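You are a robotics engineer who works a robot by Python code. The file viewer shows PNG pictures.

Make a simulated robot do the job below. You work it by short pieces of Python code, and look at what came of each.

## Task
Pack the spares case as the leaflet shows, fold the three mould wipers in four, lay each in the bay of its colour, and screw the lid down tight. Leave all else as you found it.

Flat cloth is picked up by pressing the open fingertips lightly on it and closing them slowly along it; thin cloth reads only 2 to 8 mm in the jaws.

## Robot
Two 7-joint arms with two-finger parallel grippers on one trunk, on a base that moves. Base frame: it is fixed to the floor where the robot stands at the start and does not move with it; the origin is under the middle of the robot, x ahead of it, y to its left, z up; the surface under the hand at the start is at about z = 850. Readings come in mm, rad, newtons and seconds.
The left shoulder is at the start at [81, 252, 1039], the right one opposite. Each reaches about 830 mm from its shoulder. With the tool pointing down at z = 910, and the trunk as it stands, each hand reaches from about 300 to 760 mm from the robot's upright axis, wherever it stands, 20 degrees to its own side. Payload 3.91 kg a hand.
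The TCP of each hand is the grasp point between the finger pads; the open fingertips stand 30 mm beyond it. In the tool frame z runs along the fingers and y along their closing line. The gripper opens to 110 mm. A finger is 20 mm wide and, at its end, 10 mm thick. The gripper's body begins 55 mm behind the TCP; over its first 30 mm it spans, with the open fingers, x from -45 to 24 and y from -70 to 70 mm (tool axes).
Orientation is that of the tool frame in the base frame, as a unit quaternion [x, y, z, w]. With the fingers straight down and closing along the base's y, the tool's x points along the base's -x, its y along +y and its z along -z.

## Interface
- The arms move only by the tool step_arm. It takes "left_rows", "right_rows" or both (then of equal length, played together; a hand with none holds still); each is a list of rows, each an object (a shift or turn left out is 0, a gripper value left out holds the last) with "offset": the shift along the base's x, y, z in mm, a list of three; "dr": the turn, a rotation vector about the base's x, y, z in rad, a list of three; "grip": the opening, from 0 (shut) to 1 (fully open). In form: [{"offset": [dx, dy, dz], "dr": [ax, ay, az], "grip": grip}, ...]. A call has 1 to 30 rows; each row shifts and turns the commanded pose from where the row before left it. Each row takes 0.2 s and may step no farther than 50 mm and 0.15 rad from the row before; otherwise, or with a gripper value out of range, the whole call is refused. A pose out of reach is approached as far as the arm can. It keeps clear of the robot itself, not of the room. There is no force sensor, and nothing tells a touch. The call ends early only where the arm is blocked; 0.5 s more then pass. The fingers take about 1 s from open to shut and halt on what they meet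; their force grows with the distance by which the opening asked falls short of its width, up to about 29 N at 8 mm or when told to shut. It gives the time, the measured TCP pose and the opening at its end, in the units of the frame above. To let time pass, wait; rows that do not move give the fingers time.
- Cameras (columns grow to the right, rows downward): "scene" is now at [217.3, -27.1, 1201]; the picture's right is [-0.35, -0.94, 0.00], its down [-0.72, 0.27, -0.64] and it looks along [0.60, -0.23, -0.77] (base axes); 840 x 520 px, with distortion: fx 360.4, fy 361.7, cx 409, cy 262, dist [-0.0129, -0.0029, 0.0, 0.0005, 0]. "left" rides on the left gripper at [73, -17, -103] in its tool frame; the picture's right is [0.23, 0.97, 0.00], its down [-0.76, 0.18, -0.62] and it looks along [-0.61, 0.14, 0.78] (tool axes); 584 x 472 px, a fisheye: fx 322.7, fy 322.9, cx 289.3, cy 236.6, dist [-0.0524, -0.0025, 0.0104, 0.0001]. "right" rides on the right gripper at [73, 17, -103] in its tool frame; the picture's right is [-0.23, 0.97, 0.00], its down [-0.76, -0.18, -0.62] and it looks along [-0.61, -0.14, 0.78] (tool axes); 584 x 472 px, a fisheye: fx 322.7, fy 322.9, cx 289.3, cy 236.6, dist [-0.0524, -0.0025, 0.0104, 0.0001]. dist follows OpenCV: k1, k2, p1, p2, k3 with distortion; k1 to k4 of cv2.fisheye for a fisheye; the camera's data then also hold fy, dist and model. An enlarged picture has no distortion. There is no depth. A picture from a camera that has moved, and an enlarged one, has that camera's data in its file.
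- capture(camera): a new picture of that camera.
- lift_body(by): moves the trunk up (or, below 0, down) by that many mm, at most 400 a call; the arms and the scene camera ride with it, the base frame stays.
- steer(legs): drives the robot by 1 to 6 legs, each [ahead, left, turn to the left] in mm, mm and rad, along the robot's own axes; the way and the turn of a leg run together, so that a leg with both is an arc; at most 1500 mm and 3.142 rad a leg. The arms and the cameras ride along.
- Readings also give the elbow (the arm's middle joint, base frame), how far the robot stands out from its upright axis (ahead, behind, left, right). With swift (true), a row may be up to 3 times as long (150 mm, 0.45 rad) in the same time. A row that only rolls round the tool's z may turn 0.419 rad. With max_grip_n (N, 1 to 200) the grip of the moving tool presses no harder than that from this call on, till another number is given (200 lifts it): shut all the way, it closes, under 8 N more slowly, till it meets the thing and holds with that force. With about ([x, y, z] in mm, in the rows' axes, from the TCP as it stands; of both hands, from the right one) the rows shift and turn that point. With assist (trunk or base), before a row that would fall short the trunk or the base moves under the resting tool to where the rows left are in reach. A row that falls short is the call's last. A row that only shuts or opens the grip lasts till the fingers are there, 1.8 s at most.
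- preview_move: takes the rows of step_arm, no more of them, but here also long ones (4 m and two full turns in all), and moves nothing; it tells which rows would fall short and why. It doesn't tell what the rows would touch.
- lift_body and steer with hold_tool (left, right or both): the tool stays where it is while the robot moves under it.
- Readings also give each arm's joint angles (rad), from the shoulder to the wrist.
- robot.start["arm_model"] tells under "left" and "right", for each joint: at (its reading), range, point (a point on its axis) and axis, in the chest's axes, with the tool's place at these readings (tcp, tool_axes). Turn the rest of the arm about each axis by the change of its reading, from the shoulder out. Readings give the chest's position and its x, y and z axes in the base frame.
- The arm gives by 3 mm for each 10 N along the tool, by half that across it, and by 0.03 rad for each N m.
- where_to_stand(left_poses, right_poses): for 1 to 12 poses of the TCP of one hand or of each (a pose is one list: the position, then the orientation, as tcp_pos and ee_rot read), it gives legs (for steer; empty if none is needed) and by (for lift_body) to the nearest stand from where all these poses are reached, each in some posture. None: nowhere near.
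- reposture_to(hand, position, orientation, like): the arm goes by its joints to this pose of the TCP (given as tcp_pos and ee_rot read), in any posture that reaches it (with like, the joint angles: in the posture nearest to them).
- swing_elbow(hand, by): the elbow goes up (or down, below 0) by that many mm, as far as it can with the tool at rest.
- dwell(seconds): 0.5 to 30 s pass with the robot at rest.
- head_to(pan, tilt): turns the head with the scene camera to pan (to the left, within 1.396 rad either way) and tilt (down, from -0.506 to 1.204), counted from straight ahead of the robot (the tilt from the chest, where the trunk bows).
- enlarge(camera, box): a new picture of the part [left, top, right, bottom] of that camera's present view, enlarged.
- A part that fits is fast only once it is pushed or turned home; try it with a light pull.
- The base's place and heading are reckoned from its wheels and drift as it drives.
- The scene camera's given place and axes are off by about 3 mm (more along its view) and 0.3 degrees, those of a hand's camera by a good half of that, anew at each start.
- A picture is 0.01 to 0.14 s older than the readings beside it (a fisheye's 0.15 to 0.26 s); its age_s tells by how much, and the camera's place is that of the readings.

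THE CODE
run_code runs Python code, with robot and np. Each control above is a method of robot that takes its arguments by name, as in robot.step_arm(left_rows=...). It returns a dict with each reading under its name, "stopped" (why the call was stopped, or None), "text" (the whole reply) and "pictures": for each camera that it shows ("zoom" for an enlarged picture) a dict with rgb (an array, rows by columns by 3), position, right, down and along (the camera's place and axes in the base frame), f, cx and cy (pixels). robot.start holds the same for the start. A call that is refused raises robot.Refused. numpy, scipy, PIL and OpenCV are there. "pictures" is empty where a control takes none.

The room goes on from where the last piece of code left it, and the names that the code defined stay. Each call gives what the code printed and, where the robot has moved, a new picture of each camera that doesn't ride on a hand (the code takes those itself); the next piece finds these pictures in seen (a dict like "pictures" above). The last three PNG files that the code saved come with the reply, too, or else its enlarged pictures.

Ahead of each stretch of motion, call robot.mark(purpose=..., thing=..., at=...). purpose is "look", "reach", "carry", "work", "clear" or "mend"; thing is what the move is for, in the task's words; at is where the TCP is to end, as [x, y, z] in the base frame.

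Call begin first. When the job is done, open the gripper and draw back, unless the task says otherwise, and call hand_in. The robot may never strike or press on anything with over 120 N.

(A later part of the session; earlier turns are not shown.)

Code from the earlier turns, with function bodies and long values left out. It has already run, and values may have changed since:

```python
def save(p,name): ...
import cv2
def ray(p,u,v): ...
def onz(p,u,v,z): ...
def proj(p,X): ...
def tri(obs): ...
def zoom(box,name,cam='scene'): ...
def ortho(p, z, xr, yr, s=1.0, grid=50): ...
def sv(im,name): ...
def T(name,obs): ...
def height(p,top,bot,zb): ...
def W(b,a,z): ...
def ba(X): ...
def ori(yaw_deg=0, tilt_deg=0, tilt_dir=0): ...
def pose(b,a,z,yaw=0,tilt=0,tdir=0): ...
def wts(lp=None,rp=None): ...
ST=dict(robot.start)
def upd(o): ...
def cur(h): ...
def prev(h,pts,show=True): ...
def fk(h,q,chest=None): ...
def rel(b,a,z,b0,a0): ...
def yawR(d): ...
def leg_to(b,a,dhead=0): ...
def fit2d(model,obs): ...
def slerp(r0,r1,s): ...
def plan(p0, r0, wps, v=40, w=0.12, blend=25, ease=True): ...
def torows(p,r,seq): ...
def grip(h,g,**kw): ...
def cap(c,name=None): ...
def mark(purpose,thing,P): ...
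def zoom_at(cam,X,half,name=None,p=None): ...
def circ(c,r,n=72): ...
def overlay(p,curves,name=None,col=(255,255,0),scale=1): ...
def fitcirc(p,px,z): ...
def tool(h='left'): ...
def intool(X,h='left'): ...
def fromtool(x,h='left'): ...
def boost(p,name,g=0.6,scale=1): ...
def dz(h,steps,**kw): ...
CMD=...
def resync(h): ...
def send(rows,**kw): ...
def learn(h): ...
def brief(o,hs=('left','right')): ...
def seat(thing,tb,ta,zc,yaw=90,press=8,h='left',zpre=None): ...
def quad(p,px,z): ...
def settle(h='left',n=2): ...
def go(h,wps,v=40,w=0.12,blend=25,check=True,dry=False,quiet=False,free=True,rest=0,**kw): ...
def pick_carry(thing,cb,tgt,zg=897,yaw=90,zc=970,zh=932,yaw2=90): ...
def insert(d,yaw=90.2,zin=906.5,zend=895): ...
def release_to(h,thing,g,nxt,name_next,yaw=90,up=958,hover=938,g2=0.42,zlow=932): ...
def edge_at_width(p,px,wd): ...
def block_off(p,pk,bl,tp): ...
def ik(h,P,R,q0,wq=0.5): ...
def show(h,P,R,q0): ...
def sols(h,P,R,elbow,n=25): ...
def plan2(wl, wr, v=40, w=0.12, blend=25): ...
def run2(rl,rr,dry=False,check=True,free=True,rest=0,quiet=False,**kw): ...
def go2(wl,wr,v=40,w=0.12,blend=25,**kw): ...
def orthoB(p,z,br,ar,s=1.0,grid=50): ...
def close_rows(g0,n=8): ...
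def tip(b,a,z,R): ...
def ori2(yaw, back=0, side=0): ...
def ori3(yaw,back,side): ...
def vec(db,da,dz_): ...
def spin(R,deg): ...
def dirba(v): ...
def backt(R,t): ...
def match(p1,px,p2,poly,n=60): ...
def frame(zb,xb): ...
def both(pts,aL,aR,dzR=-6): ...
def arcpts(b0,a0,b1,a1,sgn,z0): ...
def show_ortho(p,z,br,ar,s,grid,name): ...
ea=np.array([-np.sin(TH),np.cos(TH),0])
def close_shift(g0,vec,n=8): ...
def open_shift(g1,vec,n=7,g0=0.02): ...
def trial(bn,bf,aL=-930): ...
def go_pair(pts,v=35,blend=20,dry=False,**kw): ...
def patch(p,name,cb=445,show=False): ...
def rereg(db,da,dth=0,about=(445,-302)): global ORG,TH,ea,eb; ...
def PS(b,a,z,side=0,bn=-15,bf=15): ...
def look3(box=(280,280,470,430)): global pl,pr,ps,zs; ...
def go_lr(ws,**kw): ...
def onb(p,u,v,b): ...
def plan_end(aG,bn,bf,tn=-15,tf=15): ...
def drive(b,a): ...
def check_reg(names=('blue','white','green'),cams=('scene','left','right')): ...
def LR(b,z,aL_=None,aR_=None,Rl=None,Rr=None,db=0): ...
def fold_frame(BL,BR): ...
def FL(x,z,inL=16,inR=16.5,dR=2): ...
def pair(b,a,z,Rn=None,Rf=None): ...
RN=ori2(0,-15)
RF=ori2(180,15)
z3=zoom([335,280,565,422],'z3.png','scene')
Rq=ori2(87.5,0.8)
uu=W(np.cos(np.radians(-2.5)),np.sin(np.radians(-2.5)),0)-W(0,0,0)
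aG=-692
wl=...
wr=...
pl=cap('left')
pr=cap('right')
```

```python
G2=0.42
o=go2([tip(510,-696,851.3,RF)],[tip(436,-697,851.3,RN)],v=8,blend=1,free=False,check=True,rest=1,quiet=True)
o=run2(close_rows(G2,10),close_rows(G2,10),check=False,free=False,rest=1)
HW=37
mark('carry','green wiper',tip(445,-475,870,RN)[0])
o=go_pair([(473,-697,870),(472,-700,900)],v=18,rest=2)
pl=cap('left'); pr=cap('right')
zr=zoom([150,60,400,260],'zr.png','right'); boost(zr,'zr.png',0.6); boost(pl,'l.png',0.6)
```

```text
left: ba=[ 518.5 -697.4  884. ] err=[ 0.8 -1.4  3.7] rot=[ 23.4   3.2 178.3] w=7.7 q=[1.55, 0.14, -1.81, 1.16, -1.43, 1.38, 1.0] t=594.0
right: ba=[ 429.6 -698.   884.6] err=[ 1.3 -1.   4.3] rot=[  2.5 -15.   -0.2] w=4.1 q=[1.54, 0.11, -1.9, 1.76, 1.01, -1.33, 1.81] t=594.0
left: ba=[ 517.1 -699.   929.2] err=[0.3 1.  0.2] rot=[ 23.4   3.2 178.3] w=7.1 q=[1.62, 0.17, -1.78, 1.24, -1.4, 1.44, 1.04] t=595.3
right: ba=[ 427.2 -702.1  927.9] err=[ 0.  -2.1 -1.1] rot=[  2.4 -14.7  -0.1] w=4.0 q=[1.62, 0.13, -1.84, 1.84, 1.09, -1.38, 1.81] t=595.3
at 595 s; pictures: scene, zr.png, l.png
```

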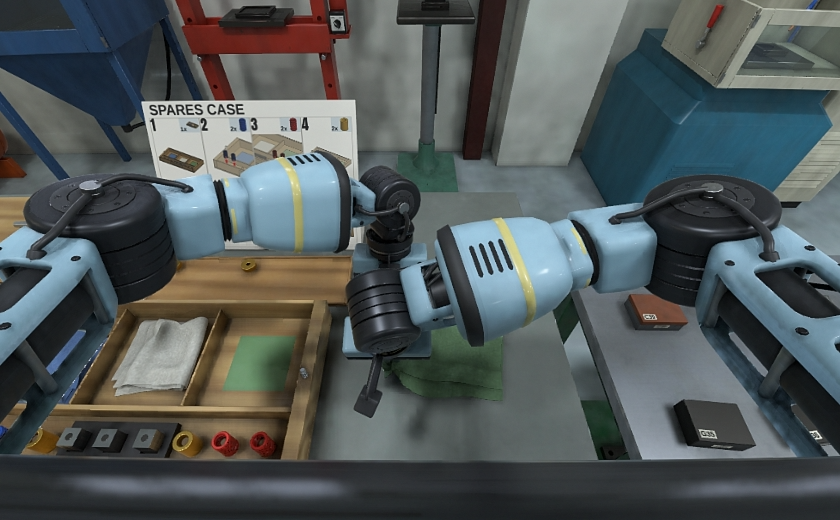

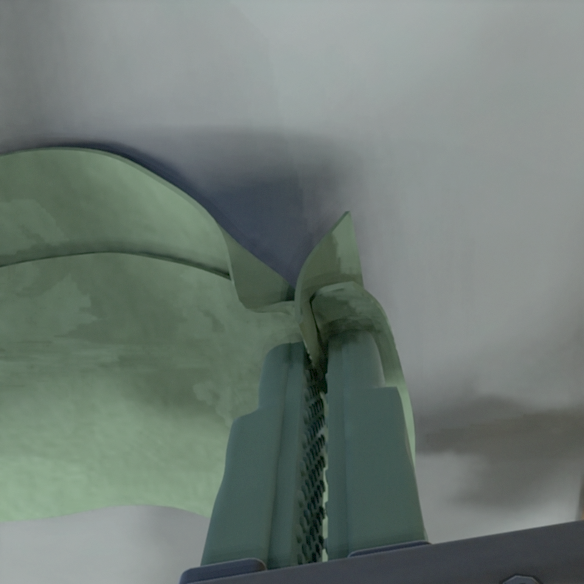

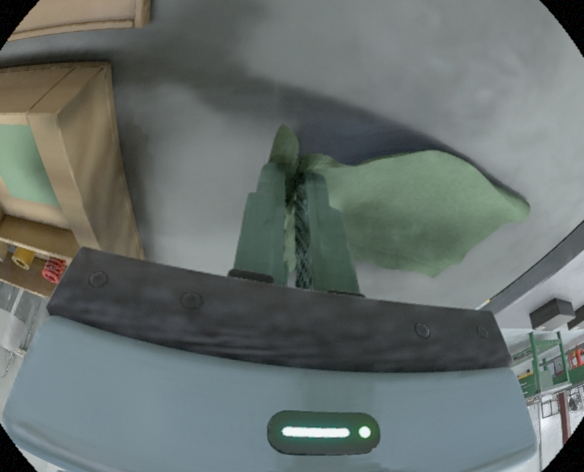

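```python
o=go_pair([(466,-712,980),(458,-716,1070),(455,-713,1135)],v=32,rest=3)
pl=cap('left'); pr=cap('right')
zs=zoom([350,250,470,420],'zs.png','scene'); zl=zoom([220,0,400,190],'zl.png','left'); zr=zoom([190,0,370,185],'zr.png','right')
for z,n in ((zs,'zs.png'),(zl,'zl.png'),(zr,'zr.png')): boost(z,n,0.7)
```

```text
left: ba=[ 500.5 -713.8 1166.2] err=[ 0.8 -0.8  2.2] rot=[ 23.4   3.2 178.3] w=6.9 q=[1.98, 0.19, -1.58, 1.34, -1.12, 1.76, 1.19] t=597.9
right: ba=[ 411.2 -715.5 1162.9] err=[ 1.  -2.5 -1.1] rot=[  2.4 -14.7  -0.1] w=4.0 q=[2.0, 0.2, -1.47, 1.96, 1.58, -1.67, 1.76] t=597.9
at 599 s; pictures: scene, zs.png, zl.png, zr.png
```

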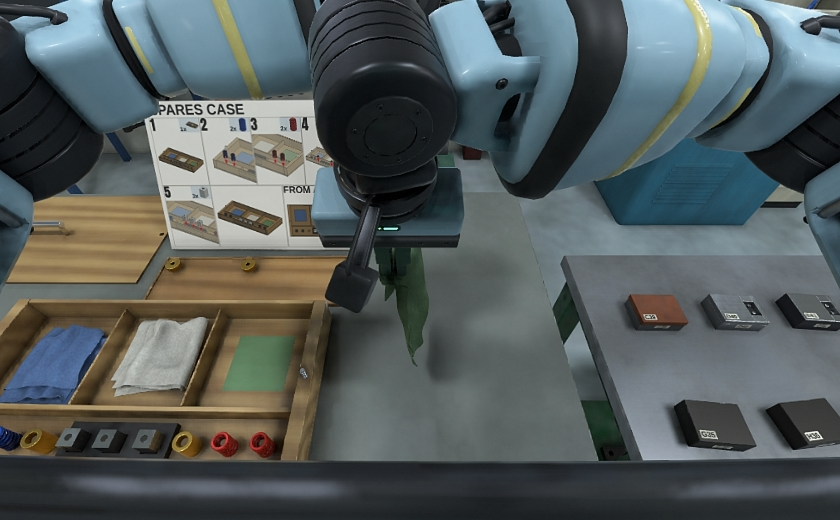

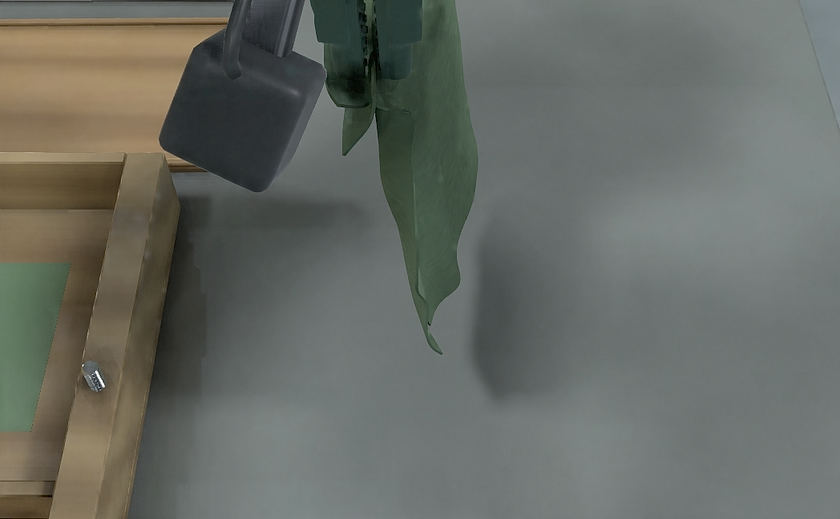

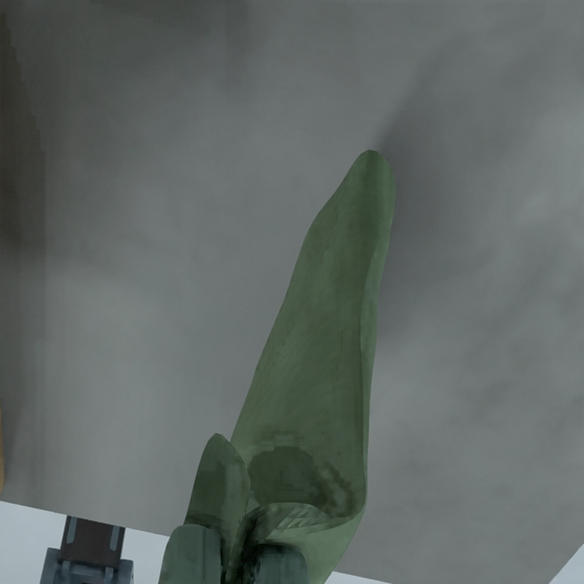

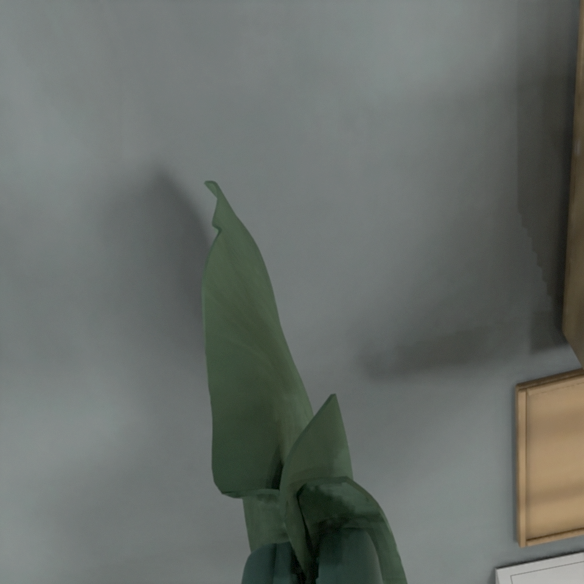

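```python
T('hem corner',[(zs,441,352),(zr,207,183)])
for z in (930,940,950): print(z,'hem',ba(onz(zs,441,352,z)),ba(onz(zr,207,183,z)),'fold',ba(onz(zl,371,150,z)))
```

```text
hem corner [ 510.  -696.4  931.9] ba [ 402.  -742.3  931.9] [0.3, 0.3]
930 hem [ 403.1 -742.6  930. ] [ 402.4 -742.3  930. ] fold [ 522.1 -749.4  930. ]
940 hem [ 398.4 -742.3  940. ] [ 399.6 -740.9  940. ] fold [ 524.5 -747.8  940. ]
950 hem [ 393.7 -742.1  950. ] [ 396.8 -739.5  950. ] fold [ 526.8 -746.1  950. ]
at 599 s; pictures: none, as the robot has not moved
```

```python
drive(62,-366)
reg=check_reg(('green',))
ps=cap('scene'); show_ortho(ps,888,(340,560),(-600,-180),2,20,'o1.png')
```

```text
leg [  2.2 367.1   0. ] None base [  55.8 -359.1    0. ]
scene green [ 444.5 -473.1   99.7   99.7    0.4    1. ] [0.3 5.3]
right green [ 443.  -473.8   99.    99.5    0.     1. ] [-2.5  1.9]
db,da,dth [ 0.3  3.6 -0. ]
at 603 s; pictures: scene, o1.png
```

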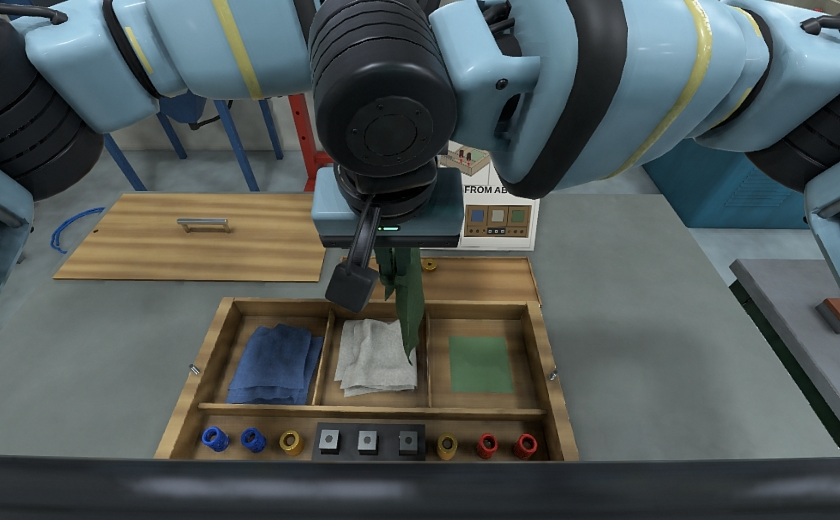

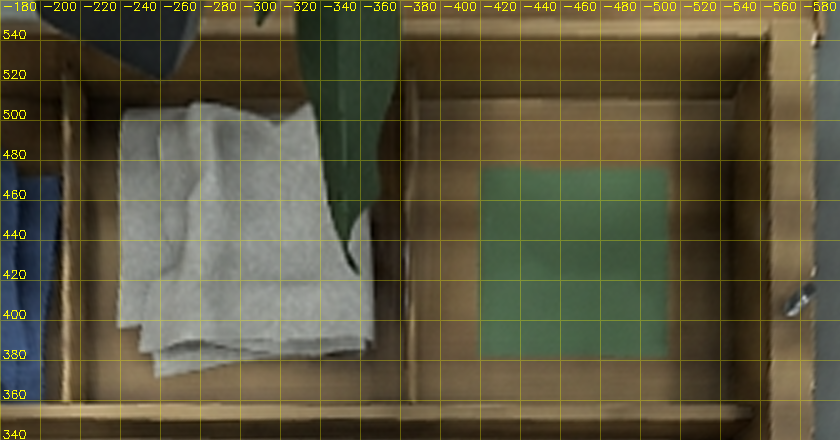

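```python
rereg(-1,3.6); RN=ori2(0,-15); RF=ori2(180,15)
print(ba(cur('left')[0]),ba(cur('right')[0]),ba(np.r_[ST['robot x, y, heading'][:2],0]))
sweep=[PS(439,-343,1074),PS(438,-382,1070),PS(438,-412,1058,-2),PS(438,-442,1043,-5),PS(438,-476,1018,-9),PS(438,-504,993,-12),PS(438,-522,982,-14)]
back=[PS(440,-541,945,-18),PS(442,-541,922,-18),PS(446,-513,914,-12),PS(448,-486,895,-5),PS(450,-468,877,0.7)]
go_pair(sweep+back,v=22,blend=8,dry=True)
mark('work','green wiper',tip(448,-465,864,RN)[0])
o=go_pair(sweep,v=22,blend=8,rest=1)
look3((405,290,565,420)); show_ortho(zs,859,(340,560),(-590,-350),3,20,'o1.png')
```

```text
[ 502.  -342.  1164.8] [ 411.8 -343.6 1163.5] [  56.8 -362.7    0. ]
20 rows; PREVIEW: every row is in reach
left: ba=[ 480.8 -513.5 1011.2] err=[-2.   1.5  1.1] rot=[ 19.2  24.6 175.3] w=6.5 q=[1.67, -0.16, -1.63, 1.06, -1.29, 1.36, 1.14] t=606.3
right: ba=[ 394.1 -514.6 1008.5] err=[ 0.9  0.4 -1.6] rot=[-11.5 -16.6   2.2] w=4.0 q=[1.82, 0.58, -1.84, 2.33, 1.23, -1.65, 1.75] t=606.3
at 606 s; pictures: scene, r.png, zs.png, o1.png
```

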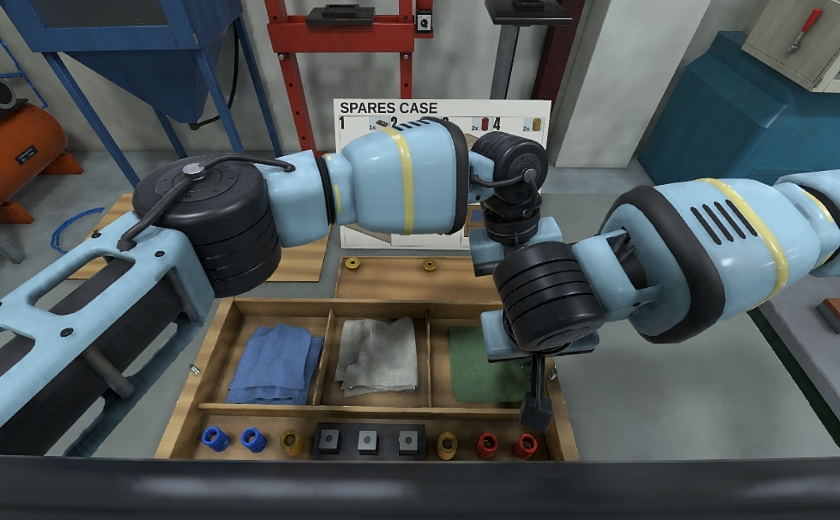

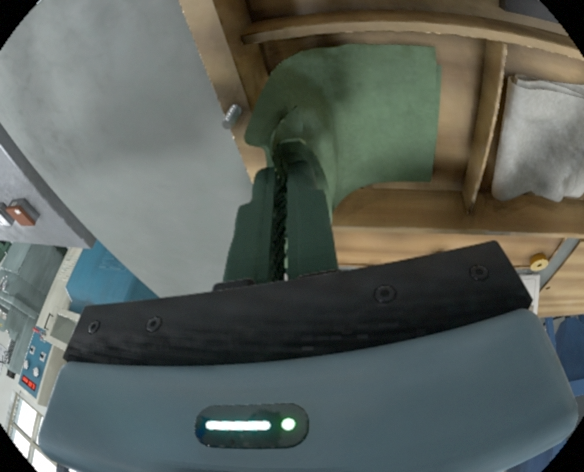

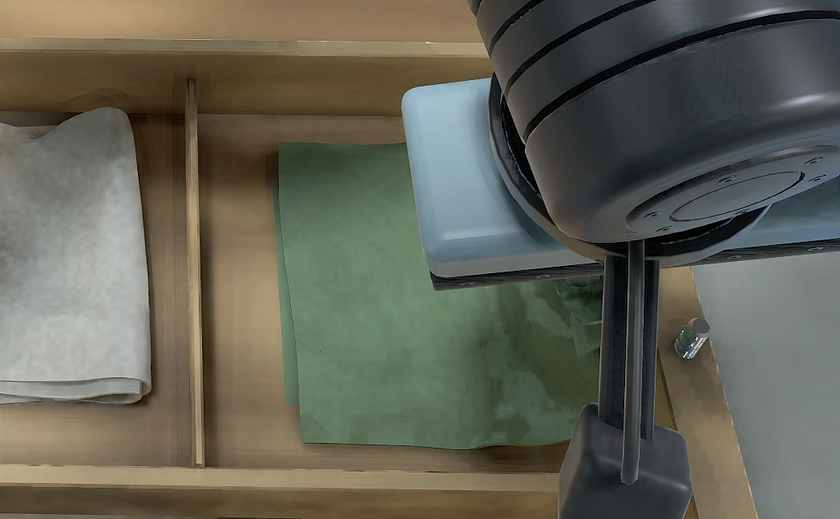

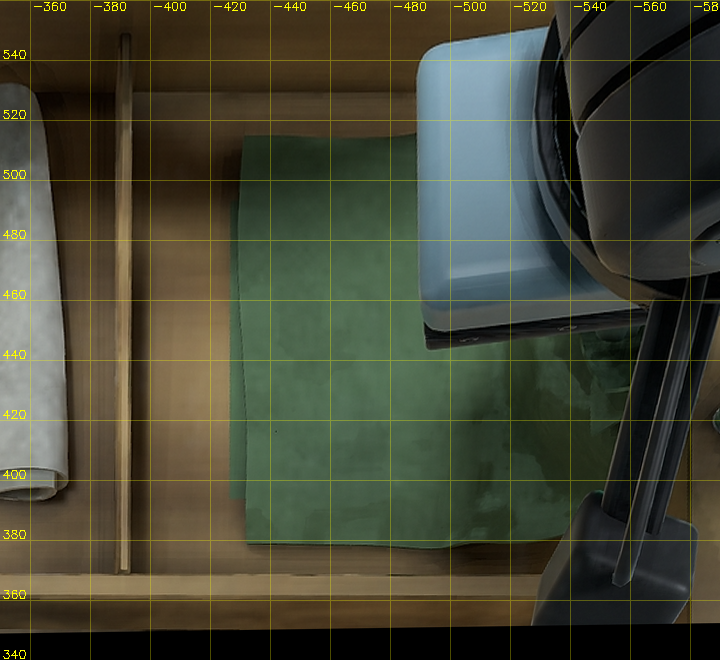

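```python
back=[PS(441,-544,946,-18),PS(443,-545,921,-18),PS(446,-522,912,-12),PS(448,-499,893,-5),PS(448,-484,877,0.7)]
o=go_pair(back,v=16,blend=8,rest=1)
look3((405,290,565,420)); show_ortho(pl,862,(340,560),(-590,-350),3,20,'o2.png'); show_ortho(pr,862,(340,560),(-590,-350),3,20,'o3.png')
```

```text
left: ba=[ 491.5 -486.3  908.7] err=[-1.2 -1.9  2.7] rot=[ -23.5   -4.4 -178.2] w=6.1 q=[1.54, -0.32, -1.79, 0.72, -1.36, 1.44, 1.02] t=608.9
right: ba=[ 403.9 -483.4  906.4] err=[0.7 1.  0.4] rot=[  2.7 -14.8  -0.3] w=4.0 q=[1.58, 0.61, -1.92, 2.21, 0.9, -1.34, 1.76] t=608.9
at 609 s; pictures: scene, zs.png, o2.png, o3.png
```

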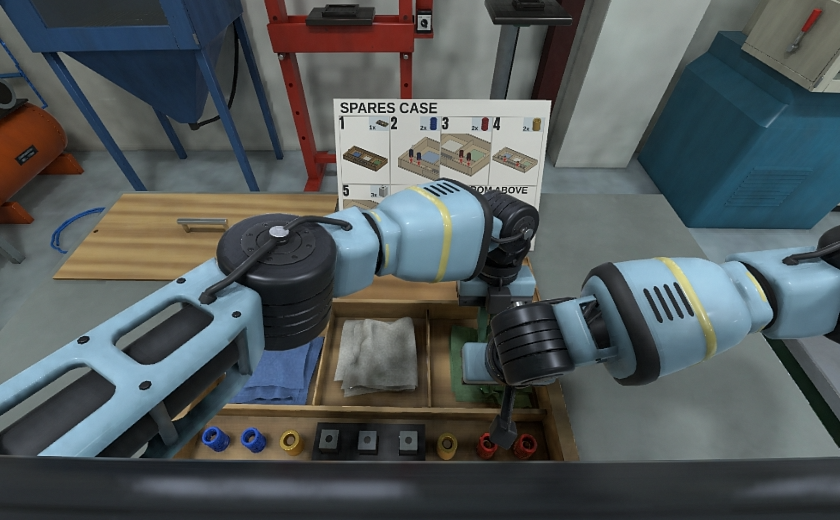

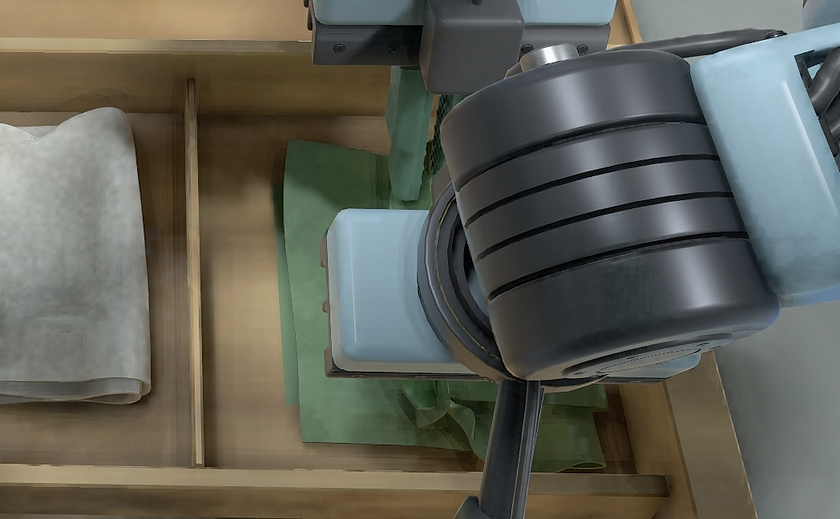

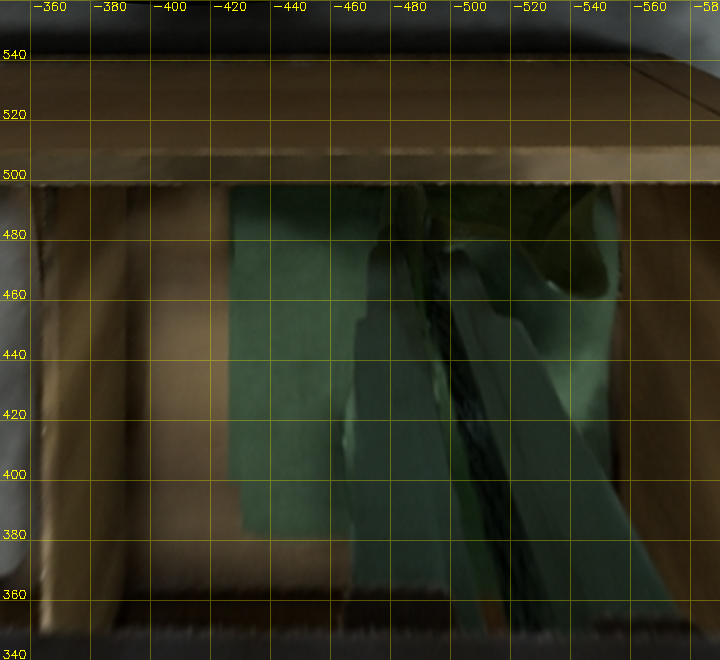

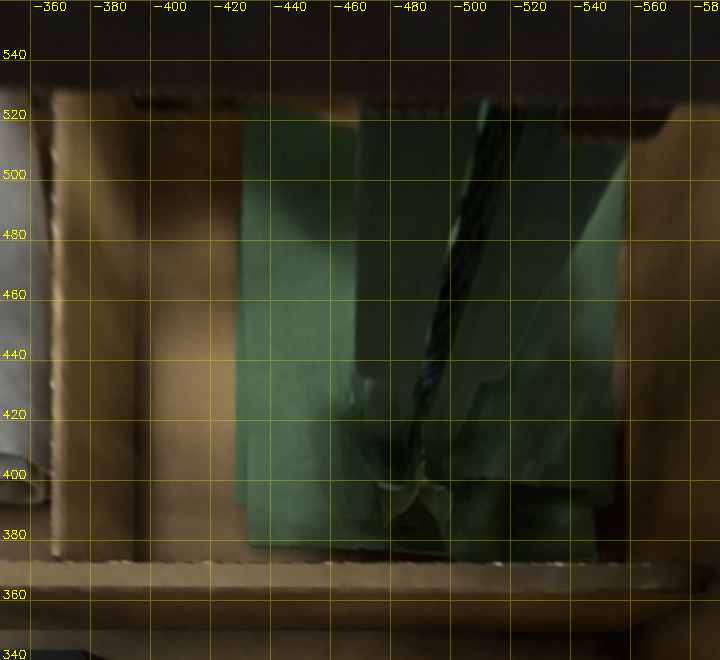

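```python
zl=zoom([200,100,460,300],'zl.png','left'); boost(zl,'zl.png',0.55)
zr=zoom([140,90,400,290],'zr.png','right'); boost(zr,'zr.png',0.55)
```

```text
at 609 s; pictures: zl.png, zr.png
```

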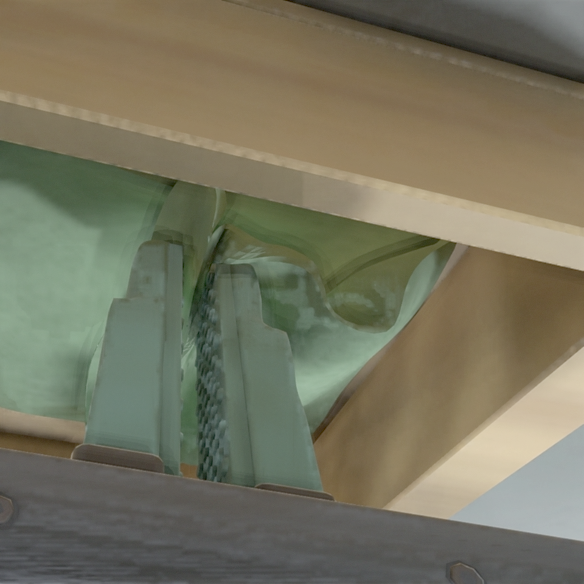

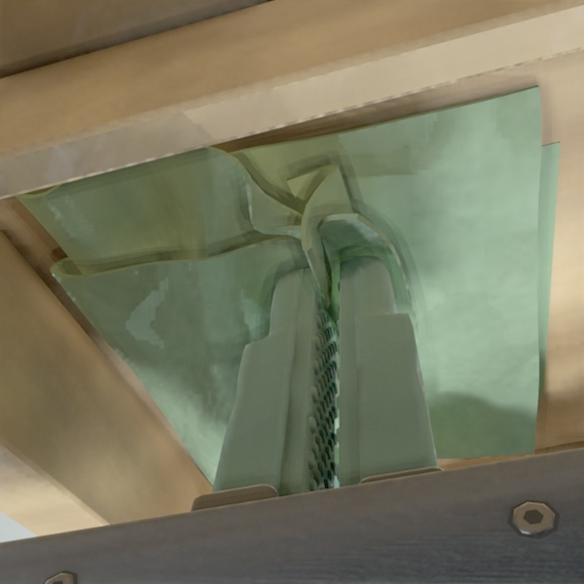

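```python
o=go_pair([PS(448,-480,879,0.7),PS(448,-485,862,0.7)],v=8,blend=2,free=False,check=False,rest=1)
o=run2(open_shift(0.48,ea*23.5,8,0.055),open_shift(0.48,ea*24.5,8,0.035),check=False,free=False,rest=1)
a0=ba(np.r_[ST['robot x, y, heading'][:2],0])[1]
wl=[tip(485,-461,900,RF),tip(490,-450,950,RF),tip(480,-350,990,ori3(140,8,0)),tip(470,a0+130,1000,ori(100))]
wr=[tip(411,-461,900,RN),tip(405,-468,950,RN),tip(410,-490,990,ori3(40,-8,0)),tip(450,a0-150,1000,ori(90))]
mark('clear','green wiper',tip(470,a0+130,1000,ori(100))[0])
o=go2(wl,wr,v=32,w=0.145,blend=20,rest=1)
pl=cap('left'); pr=cap('right')
zr=zoom_at('right',W(450,-485,865),170,'zr.png',pr); boost(zr,'zr.png',0.65)
zs=zoom([405,290,565,420],'zs.png','scene'); boost(zs,'zs.png',0.7)
show_ortho(pr,866,(340,560),(-590,-350),3,20,'o2.png')
```

```text
left: ba=[ 493.3 -485.4  903.3] err=[ 0.5 -0.1 12.3] rot=[ 23.5   3.7 178.3] w=6.0 q=[1.53, -0.32, -1.8, 0.71, -1.37, 1.44, 1.0] t=610.2
right: ba=[ 403.4 -483.   896. ] err=[0.1 2.3 5. ] rot=[  2.6 -14.8  -0.2] w=4.0 q=[1.57, 0.6, -1.95, 2.19, 0.87, -1.32, 1.77] t=610.2
left: ba=[ 493.1 -459.7  903.8] err=[ 0.3  2.1 12.8] rot=[ 23.    3.3 178.3] w=53.4 q=[1.55, -0.22, -1.8, 0.87, -1.38, 1.42, 1.06] t=612.2
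right: ba=[ 401.4 -458.8  895.1] err=[-1.8  2.1  4.1] rot=[  2.8 -14.8  -0.4] w=52.8 q=[1.55, 0.53, -1.92, 2.16, 0.88, -1.35, 1.8] t=612.2
left: ba=[ 470.3 -228.8 1041.1] err=[ 0.3  3.6 11.1] rot=[ 0.6  1.  99.7] w=53.4 q=[1.79, 0.61, -1.65, 1.92, -1.55, 1.51, -0.11] t=615.9
right: ba=[ 449.  -510.7 1035.1] err=[-1.   1.7  5.1] rot=[-0.1 -0.  90.1] w=52.7 q=[1.9, 0.69, -1.8, 2.05, 1.6, -1.4, -0.22] t=615.9
at 616 s; pictures: scene, zr.png, zs.png, o2.png
```

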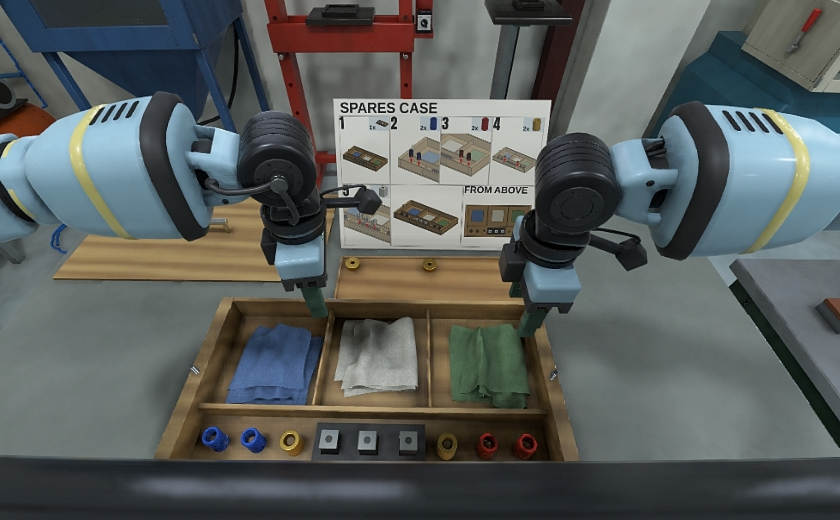

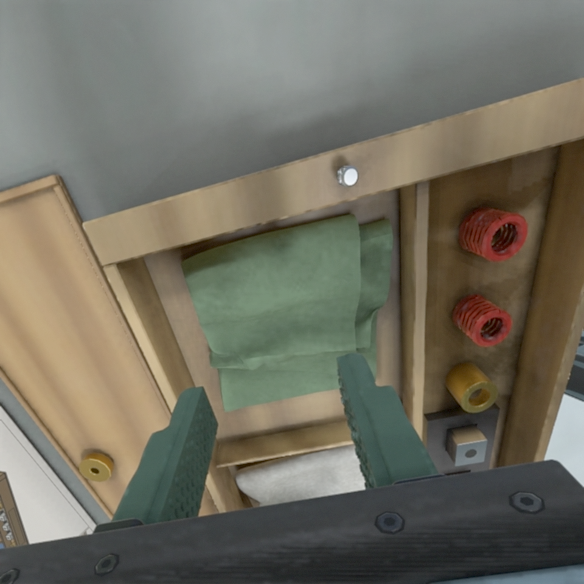

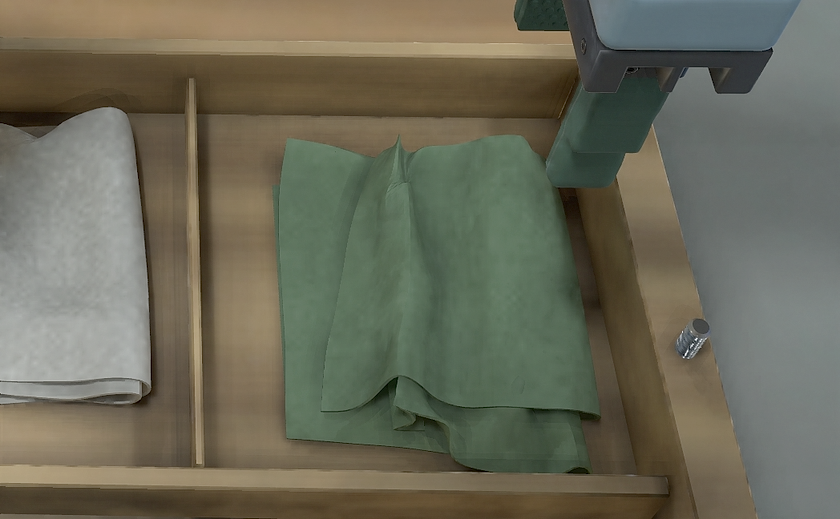

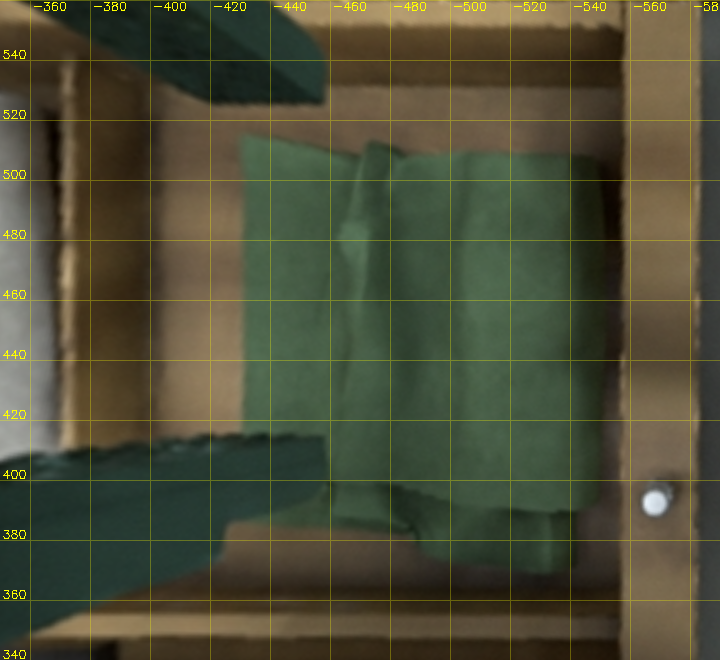

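```python
zs2=zoom([445,368,515,412],'zs2.png','scene'); boost(zs2,'zs2.png',0.55)
zs3=zoom([445,315,515,359],'zs3.png','scene'); boost(zs3,'zs3.png',0.55)
zr2=zoom_at('right',W(440,-475,868),85,'zr2.png',pr); boost(zr2,'zr2.png',0.55)
```

```text
at 616 s; pictures: zs2.png, zs3.png, zr2.png
```

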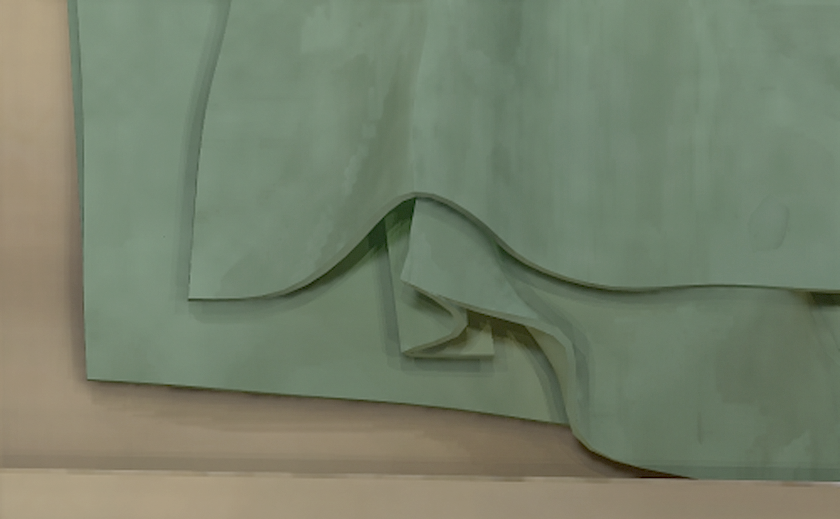

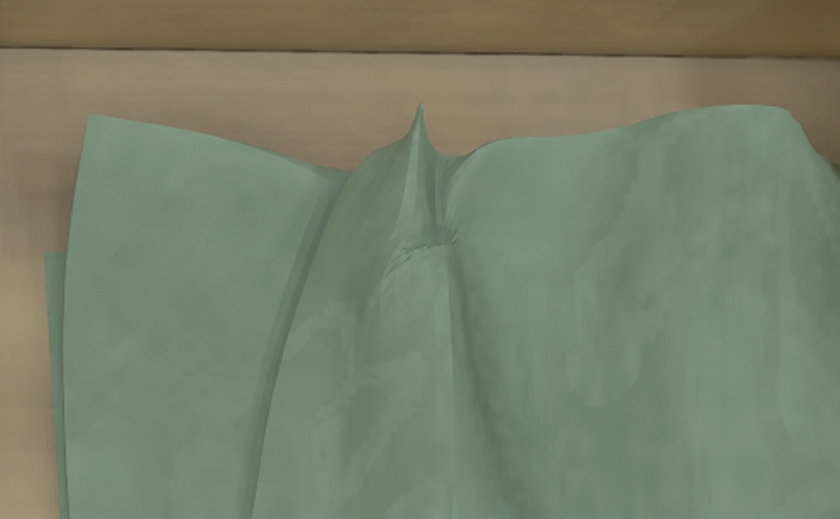

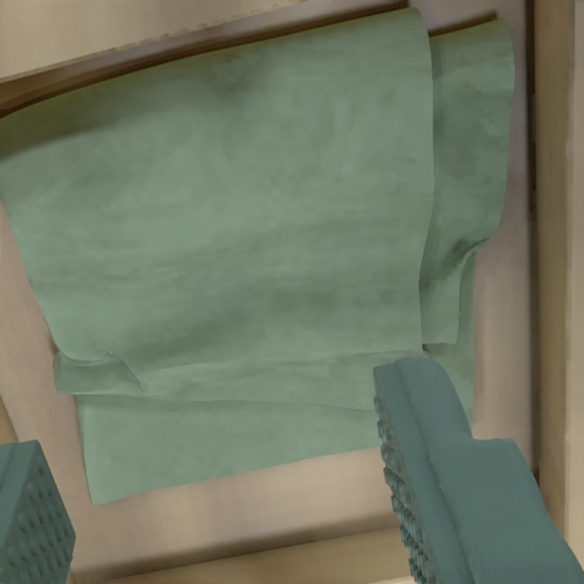

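```python
T('apex hem',[(zs2,403,281),(zr2,457,343)])
T('slope foot',[(zs2,572,345),(zr2,476,252)])
T('layer4 arch',[(zs2,415,195),(zr2,420,345)])
T('far ridge tip',[(zs3,420,103),(zr2,57,390)])
T('layer2 far corner',[(zs3,90,115),(zr2,92,502)])
for nm,u,v,z in (('lower bend',405,352,863),('corner',492,355,862),('inner bend',465,318,868),('l4 corner',190,298,863),('l2 corner',87,379,860)): print(nm,ba(onz(zs2,u,v,z)))
for u,v in ((345,175),(290,330),(255,500)): print('flap edge',ba(onz(zs3,u,v,863)))
```

```text
apex hem [ 454.3 -421.1  876.4] ba [ 388.6 -465.4  876.4] [1.6, 1.6]
slope foot [ 450.6 -444.6  871.6] ba [ 381.5 -488.1  871.6] [0.6, 0.6]
layer4 arch [ 465.4 -422.1  878.2] ba [ 399.5 -468.   878.2] [1.6, 1.6]
far ridge tip [ 572.7 -418.6  883.6] ba [ 506.1 -480.4  883.6] [1.5, 1.5]
layer2 far corner [ 571.6 -371.2  869.8] ba [ 512.  -433.4  869.8] [1.7, 1.7]
lower bend [ 383.  -468.1  863. ]
corner [ 383.2 -479.8  862. ]
inner bend [ 385.8 -475.6  868. ]
l4 corner [ 389.9 -440.1  863. ]
l2 corner [ 379.9 -425.9  860. ]
flap edge [ 504.4 -472.6  863. ]
flap edge [ 478.2 -461.8  863. ]
flap edge [ 451.1 -454.2  863. ]
at 616 s; pictures: none, as the robot has not moved
```

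```python
Rs=ori3(0,0,0.7)
mark('mend','green wiper',tip(383,-478,859,Rs)[0])
resync('left')
o=go('right',[tip(395,-485,935,ori(20))+(0.455,),tip(383,-478,900,Rs),tip(383,-478,880,Rs)],v=28,w=0.145,blend=12,rest=1)
pr=cap('right'); zr2=zoom_at('right',W(385,-472,868),75,'zr2.png',pr); boost(zr2,'zr2.png',0.55)
```

```text
right: ba=[ 384.  -478.8  909.9] err=[ 1.  -0.4 -0.1] rot=[ 0.7  0.1 -0.3] w=49.3 q=[1.61, 0.59, -1.91, 2.13, 1.23, -1.28, 1.62] t=618.9
at 619 s; pictures: scene, zr2.png
```

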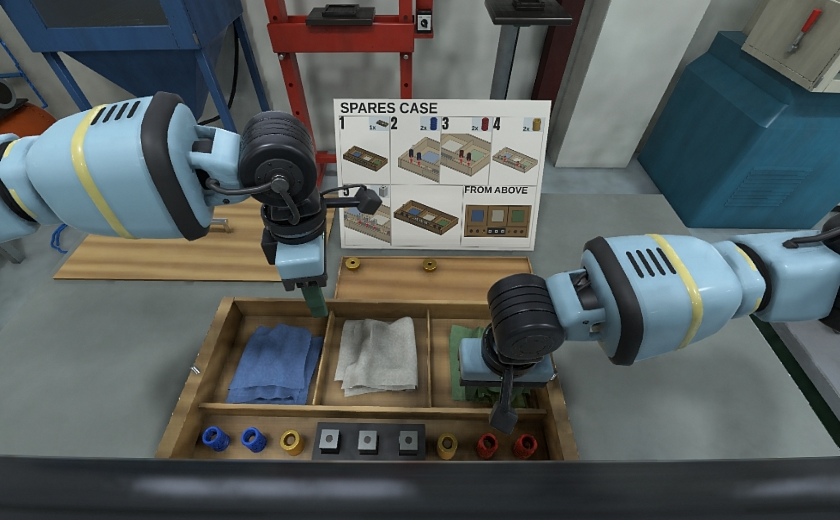

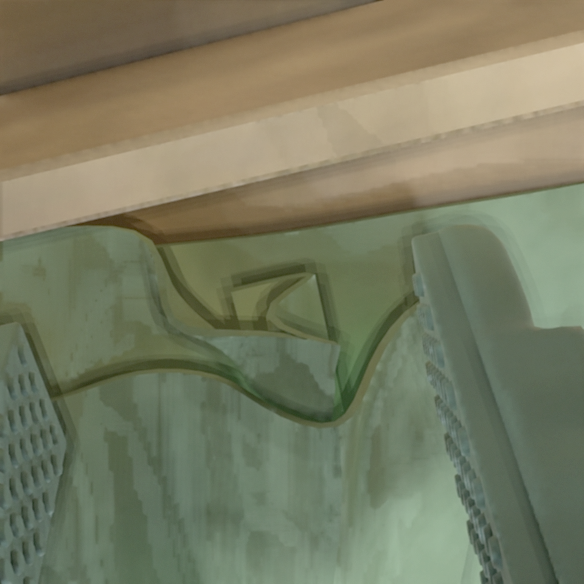

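```python
o=go('right',[tip(383.5,-478,869,Rs)],v=10,free=False,check=False,quiet=True)
rows=[{'offset':[float(x) for x in -ea*11.5/5],'grip':float(g)} for g in np.linspace(0.455,0.245,6)[1:]]+[{'offset':[0,0,0]}]*2
o=send({'right':rows}); brief(o,('right',))
pr=cap('right'); zr2=zoom_at('right',W(385,-478,866),75,'zr2.png',pr); boost(zr2,'zr2.png',0.55)
```

```text
right: ba=[ 383.8 -490.3  899. ] err=[ 0.3 -0.4  0. ] rot=[ 0.8  0.1 -0.3] w=26.8 q=[1.6, 0.62, -1.92, 2.13, 1.2, -1.26, 1.6] t=621.1
at 621 s; pictures: scene, zr2.png
```

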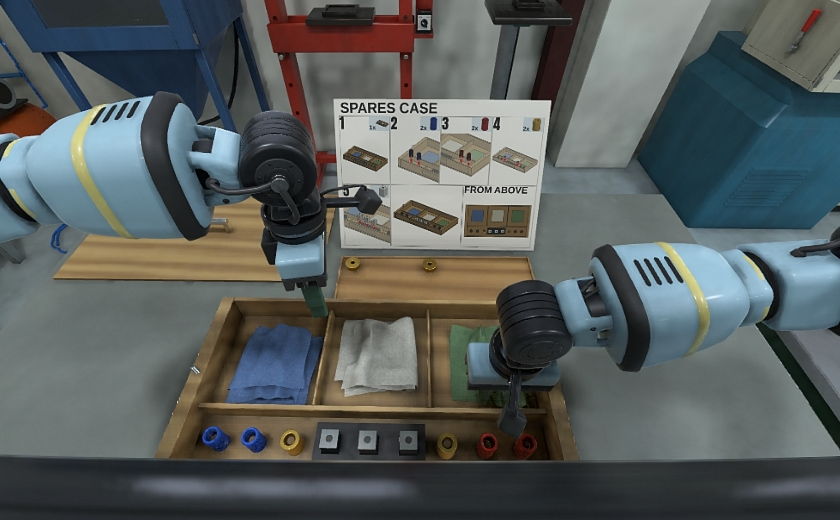

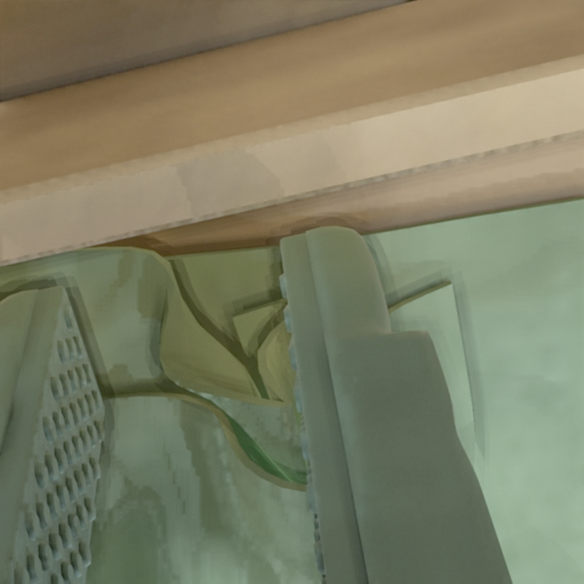

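```python
Rs2=ori3(0,0,2.0)
o=go('right',[tip(384,-490,857,Rs2)],v=6,free=False,check=False,rest=1)
o=send({'right':open_shift(0.66,ea*22.5,9,0.245)+[{'offset':[0,0,0]}]}); brief(o,('right',))
pr=cap('right'); zr2=zoom_at('right',W(385,-462,864),100,'zr2.png',pr); boost(zr2,'zr2.png',0.55)
```

```text
right: ba=[ 383.5 -490.5  891.6] err=[-0.5  0.6  4.6] rot=[ 1.5  0.1 -0.2] w=26.6 q=[1.58, 0.63, -1.92, 2.12, 1.18, -1.24, 1.59] t=622.2
right: ba=[ 384.  -470.5  892.4] err=[-0.  -2.   5.4] rot=[ 0.9 -0.2 -0.2] w=70.7 q=[1.57, 0.56, -1.9, 2.08, 1.19, -1.27, 1.62] t=624.5
at 625 s; pictures: scene, zr2.png
```

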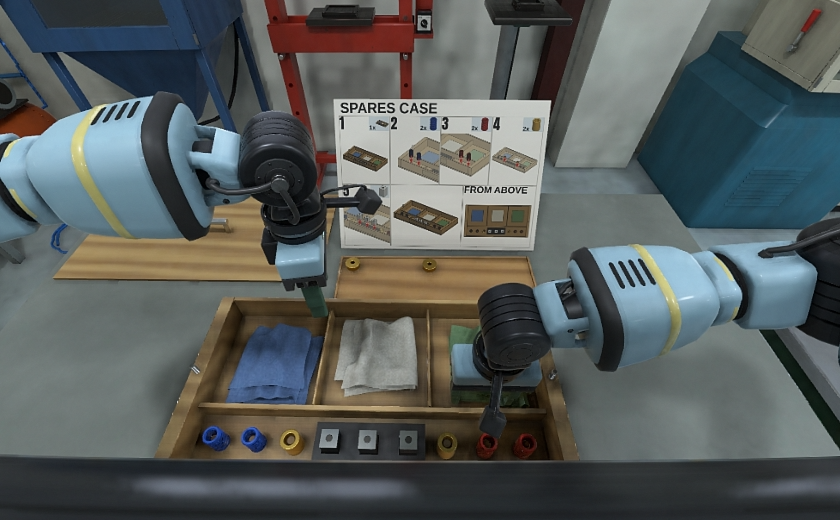

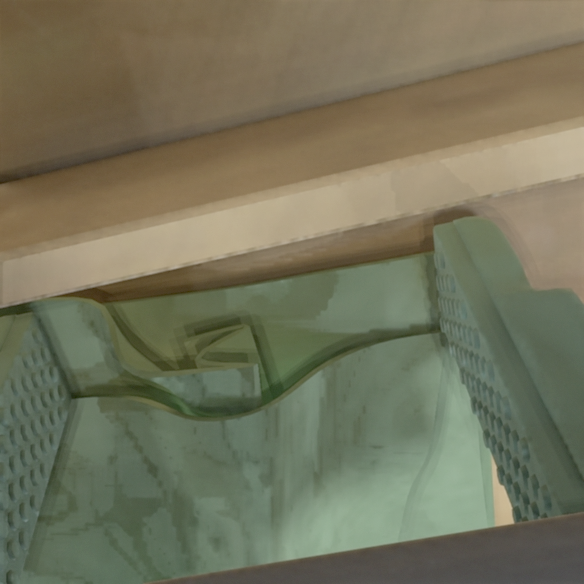

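```python
zr3=zoom_at('right',W(388,-474,868),38,'zr3.png',pr); boost(zr3,'zr3.png',0.5)
zs2=zoom([445,375,515,419],'zs2.png','scene'); boost(zs2,'zs2.png',0.5)
```

```text
at 625 s; pictures: zr3.png, zs2.png
```

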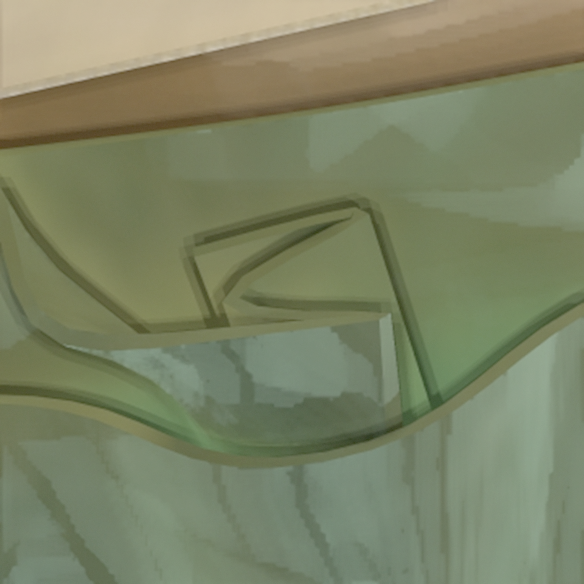

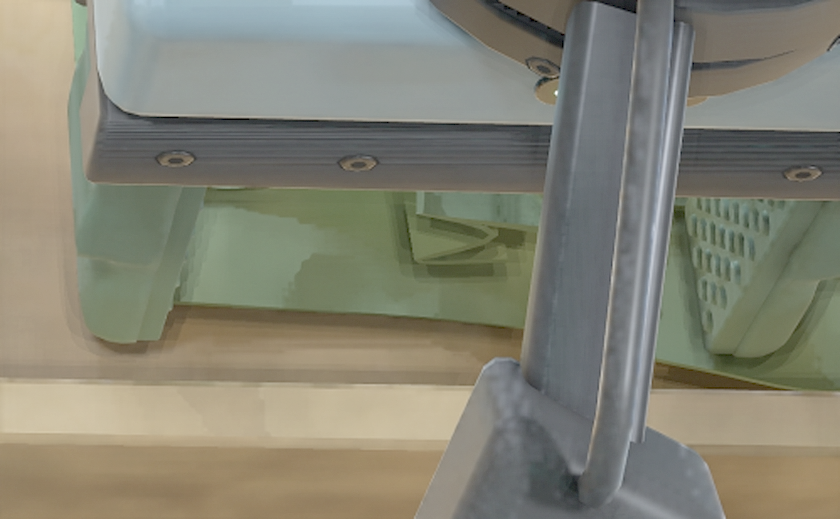

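```python
import inspect
print(ba(cur('right')[0]),ba(cur('left')[0]), CMD['right'][0], grip)
ps=cap('scene','s.png')
print(proj(ps,W(440,-480,865)))
look3((470,220,700,380))
```

```text
[ 384.  -470.5  892.4] [ 471.1 -230.  1042.4] [ 450.2 -425.   887. ] <function grip at 0x7fbec7419a80>
[[482.1 362.9]]
at 625 s; pictures: l.png, r.png, zs.png
```

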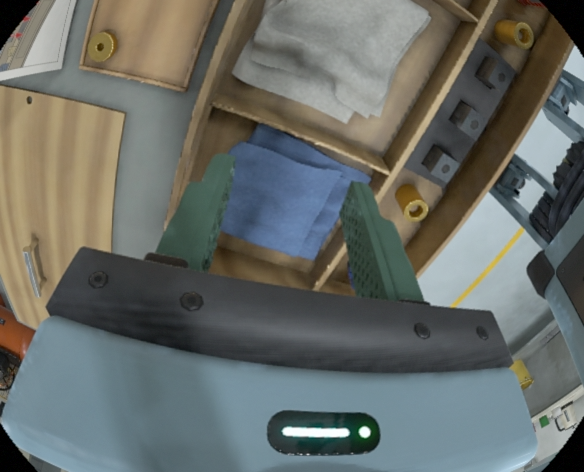

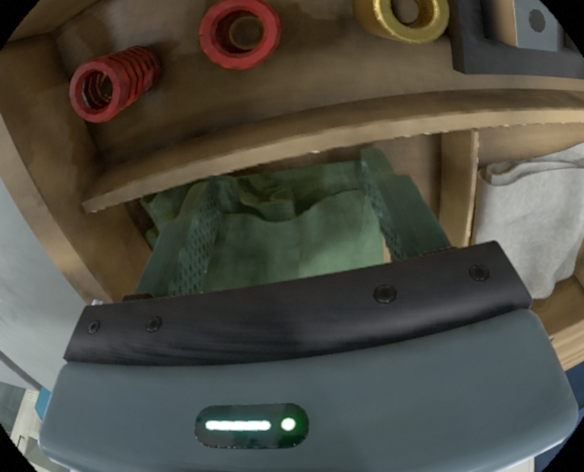

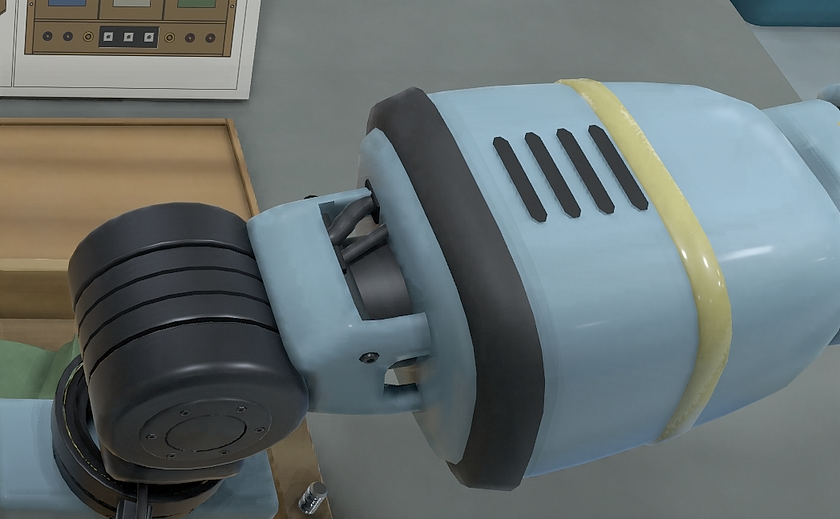

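```python
print(ba(pr['position']), ba(pl['position']))
z=zoom([190,130,410,290],'z.png','right'); boost(z,'z.png',0.55)
zl=zoom_at('left',W(420,-470,865),70,None,pl); boost(zl,'zl.png',0.6)
print(ST)
```

```text
[ 311.2 -453.8  995. ] [ 501.  -297.8 1144.5]
Traceback (most recent call last):
  File "code226", line 3, in <module>
    zl=zoom_at('left',W(420,-470,865),70,None,pl); boost(zl,'zl.png',0.6)
  File "code19", line 90, in zoom_at
    z=robot.enlarge(camera=cam,box=box)['pictures']['zoom']
      ~~~~~~~~~~~~~^^^^^^^^^^^^^^^^^^^^
Refused: -7 is not a number from 0 to 472
at 625 s; pictures: z.png
```

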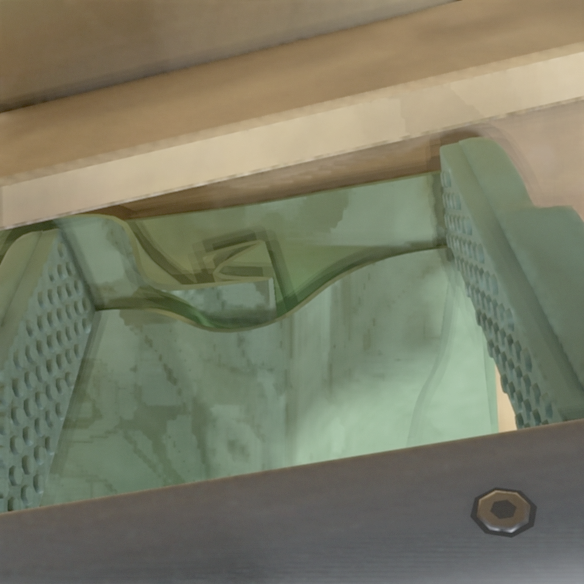

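```python
def enh(z,name,scale=2,clip=3.0):
    im=np.asarray(z['rgb']).astype(np.float32)
    g=im.mean(2)
    lo,hi=np.percentile(g,1),np.percentile(g,99)
    g=np.clip((g-lo)/(hi-lo),0,1)**0.7
    g=cv2.resize((g*255).astype(np.uint8),None,fx=scale,fy=scale,interpolation=cv2.INTER_CUBIC)
    sv(np.dstack([g]*3),name)
z=zoom([235,188,335,268],'z.png','right'); print(z['rgb'].shape)
enh(z,'z.png',2)
for (u,v) in [(292,236)]:
    print(ba(onz(z,u,v,863)))
```

```text
(584, 584, 3)
[ 402.5 -475.7  863. ]
at 625 s; pictures: z.png
```

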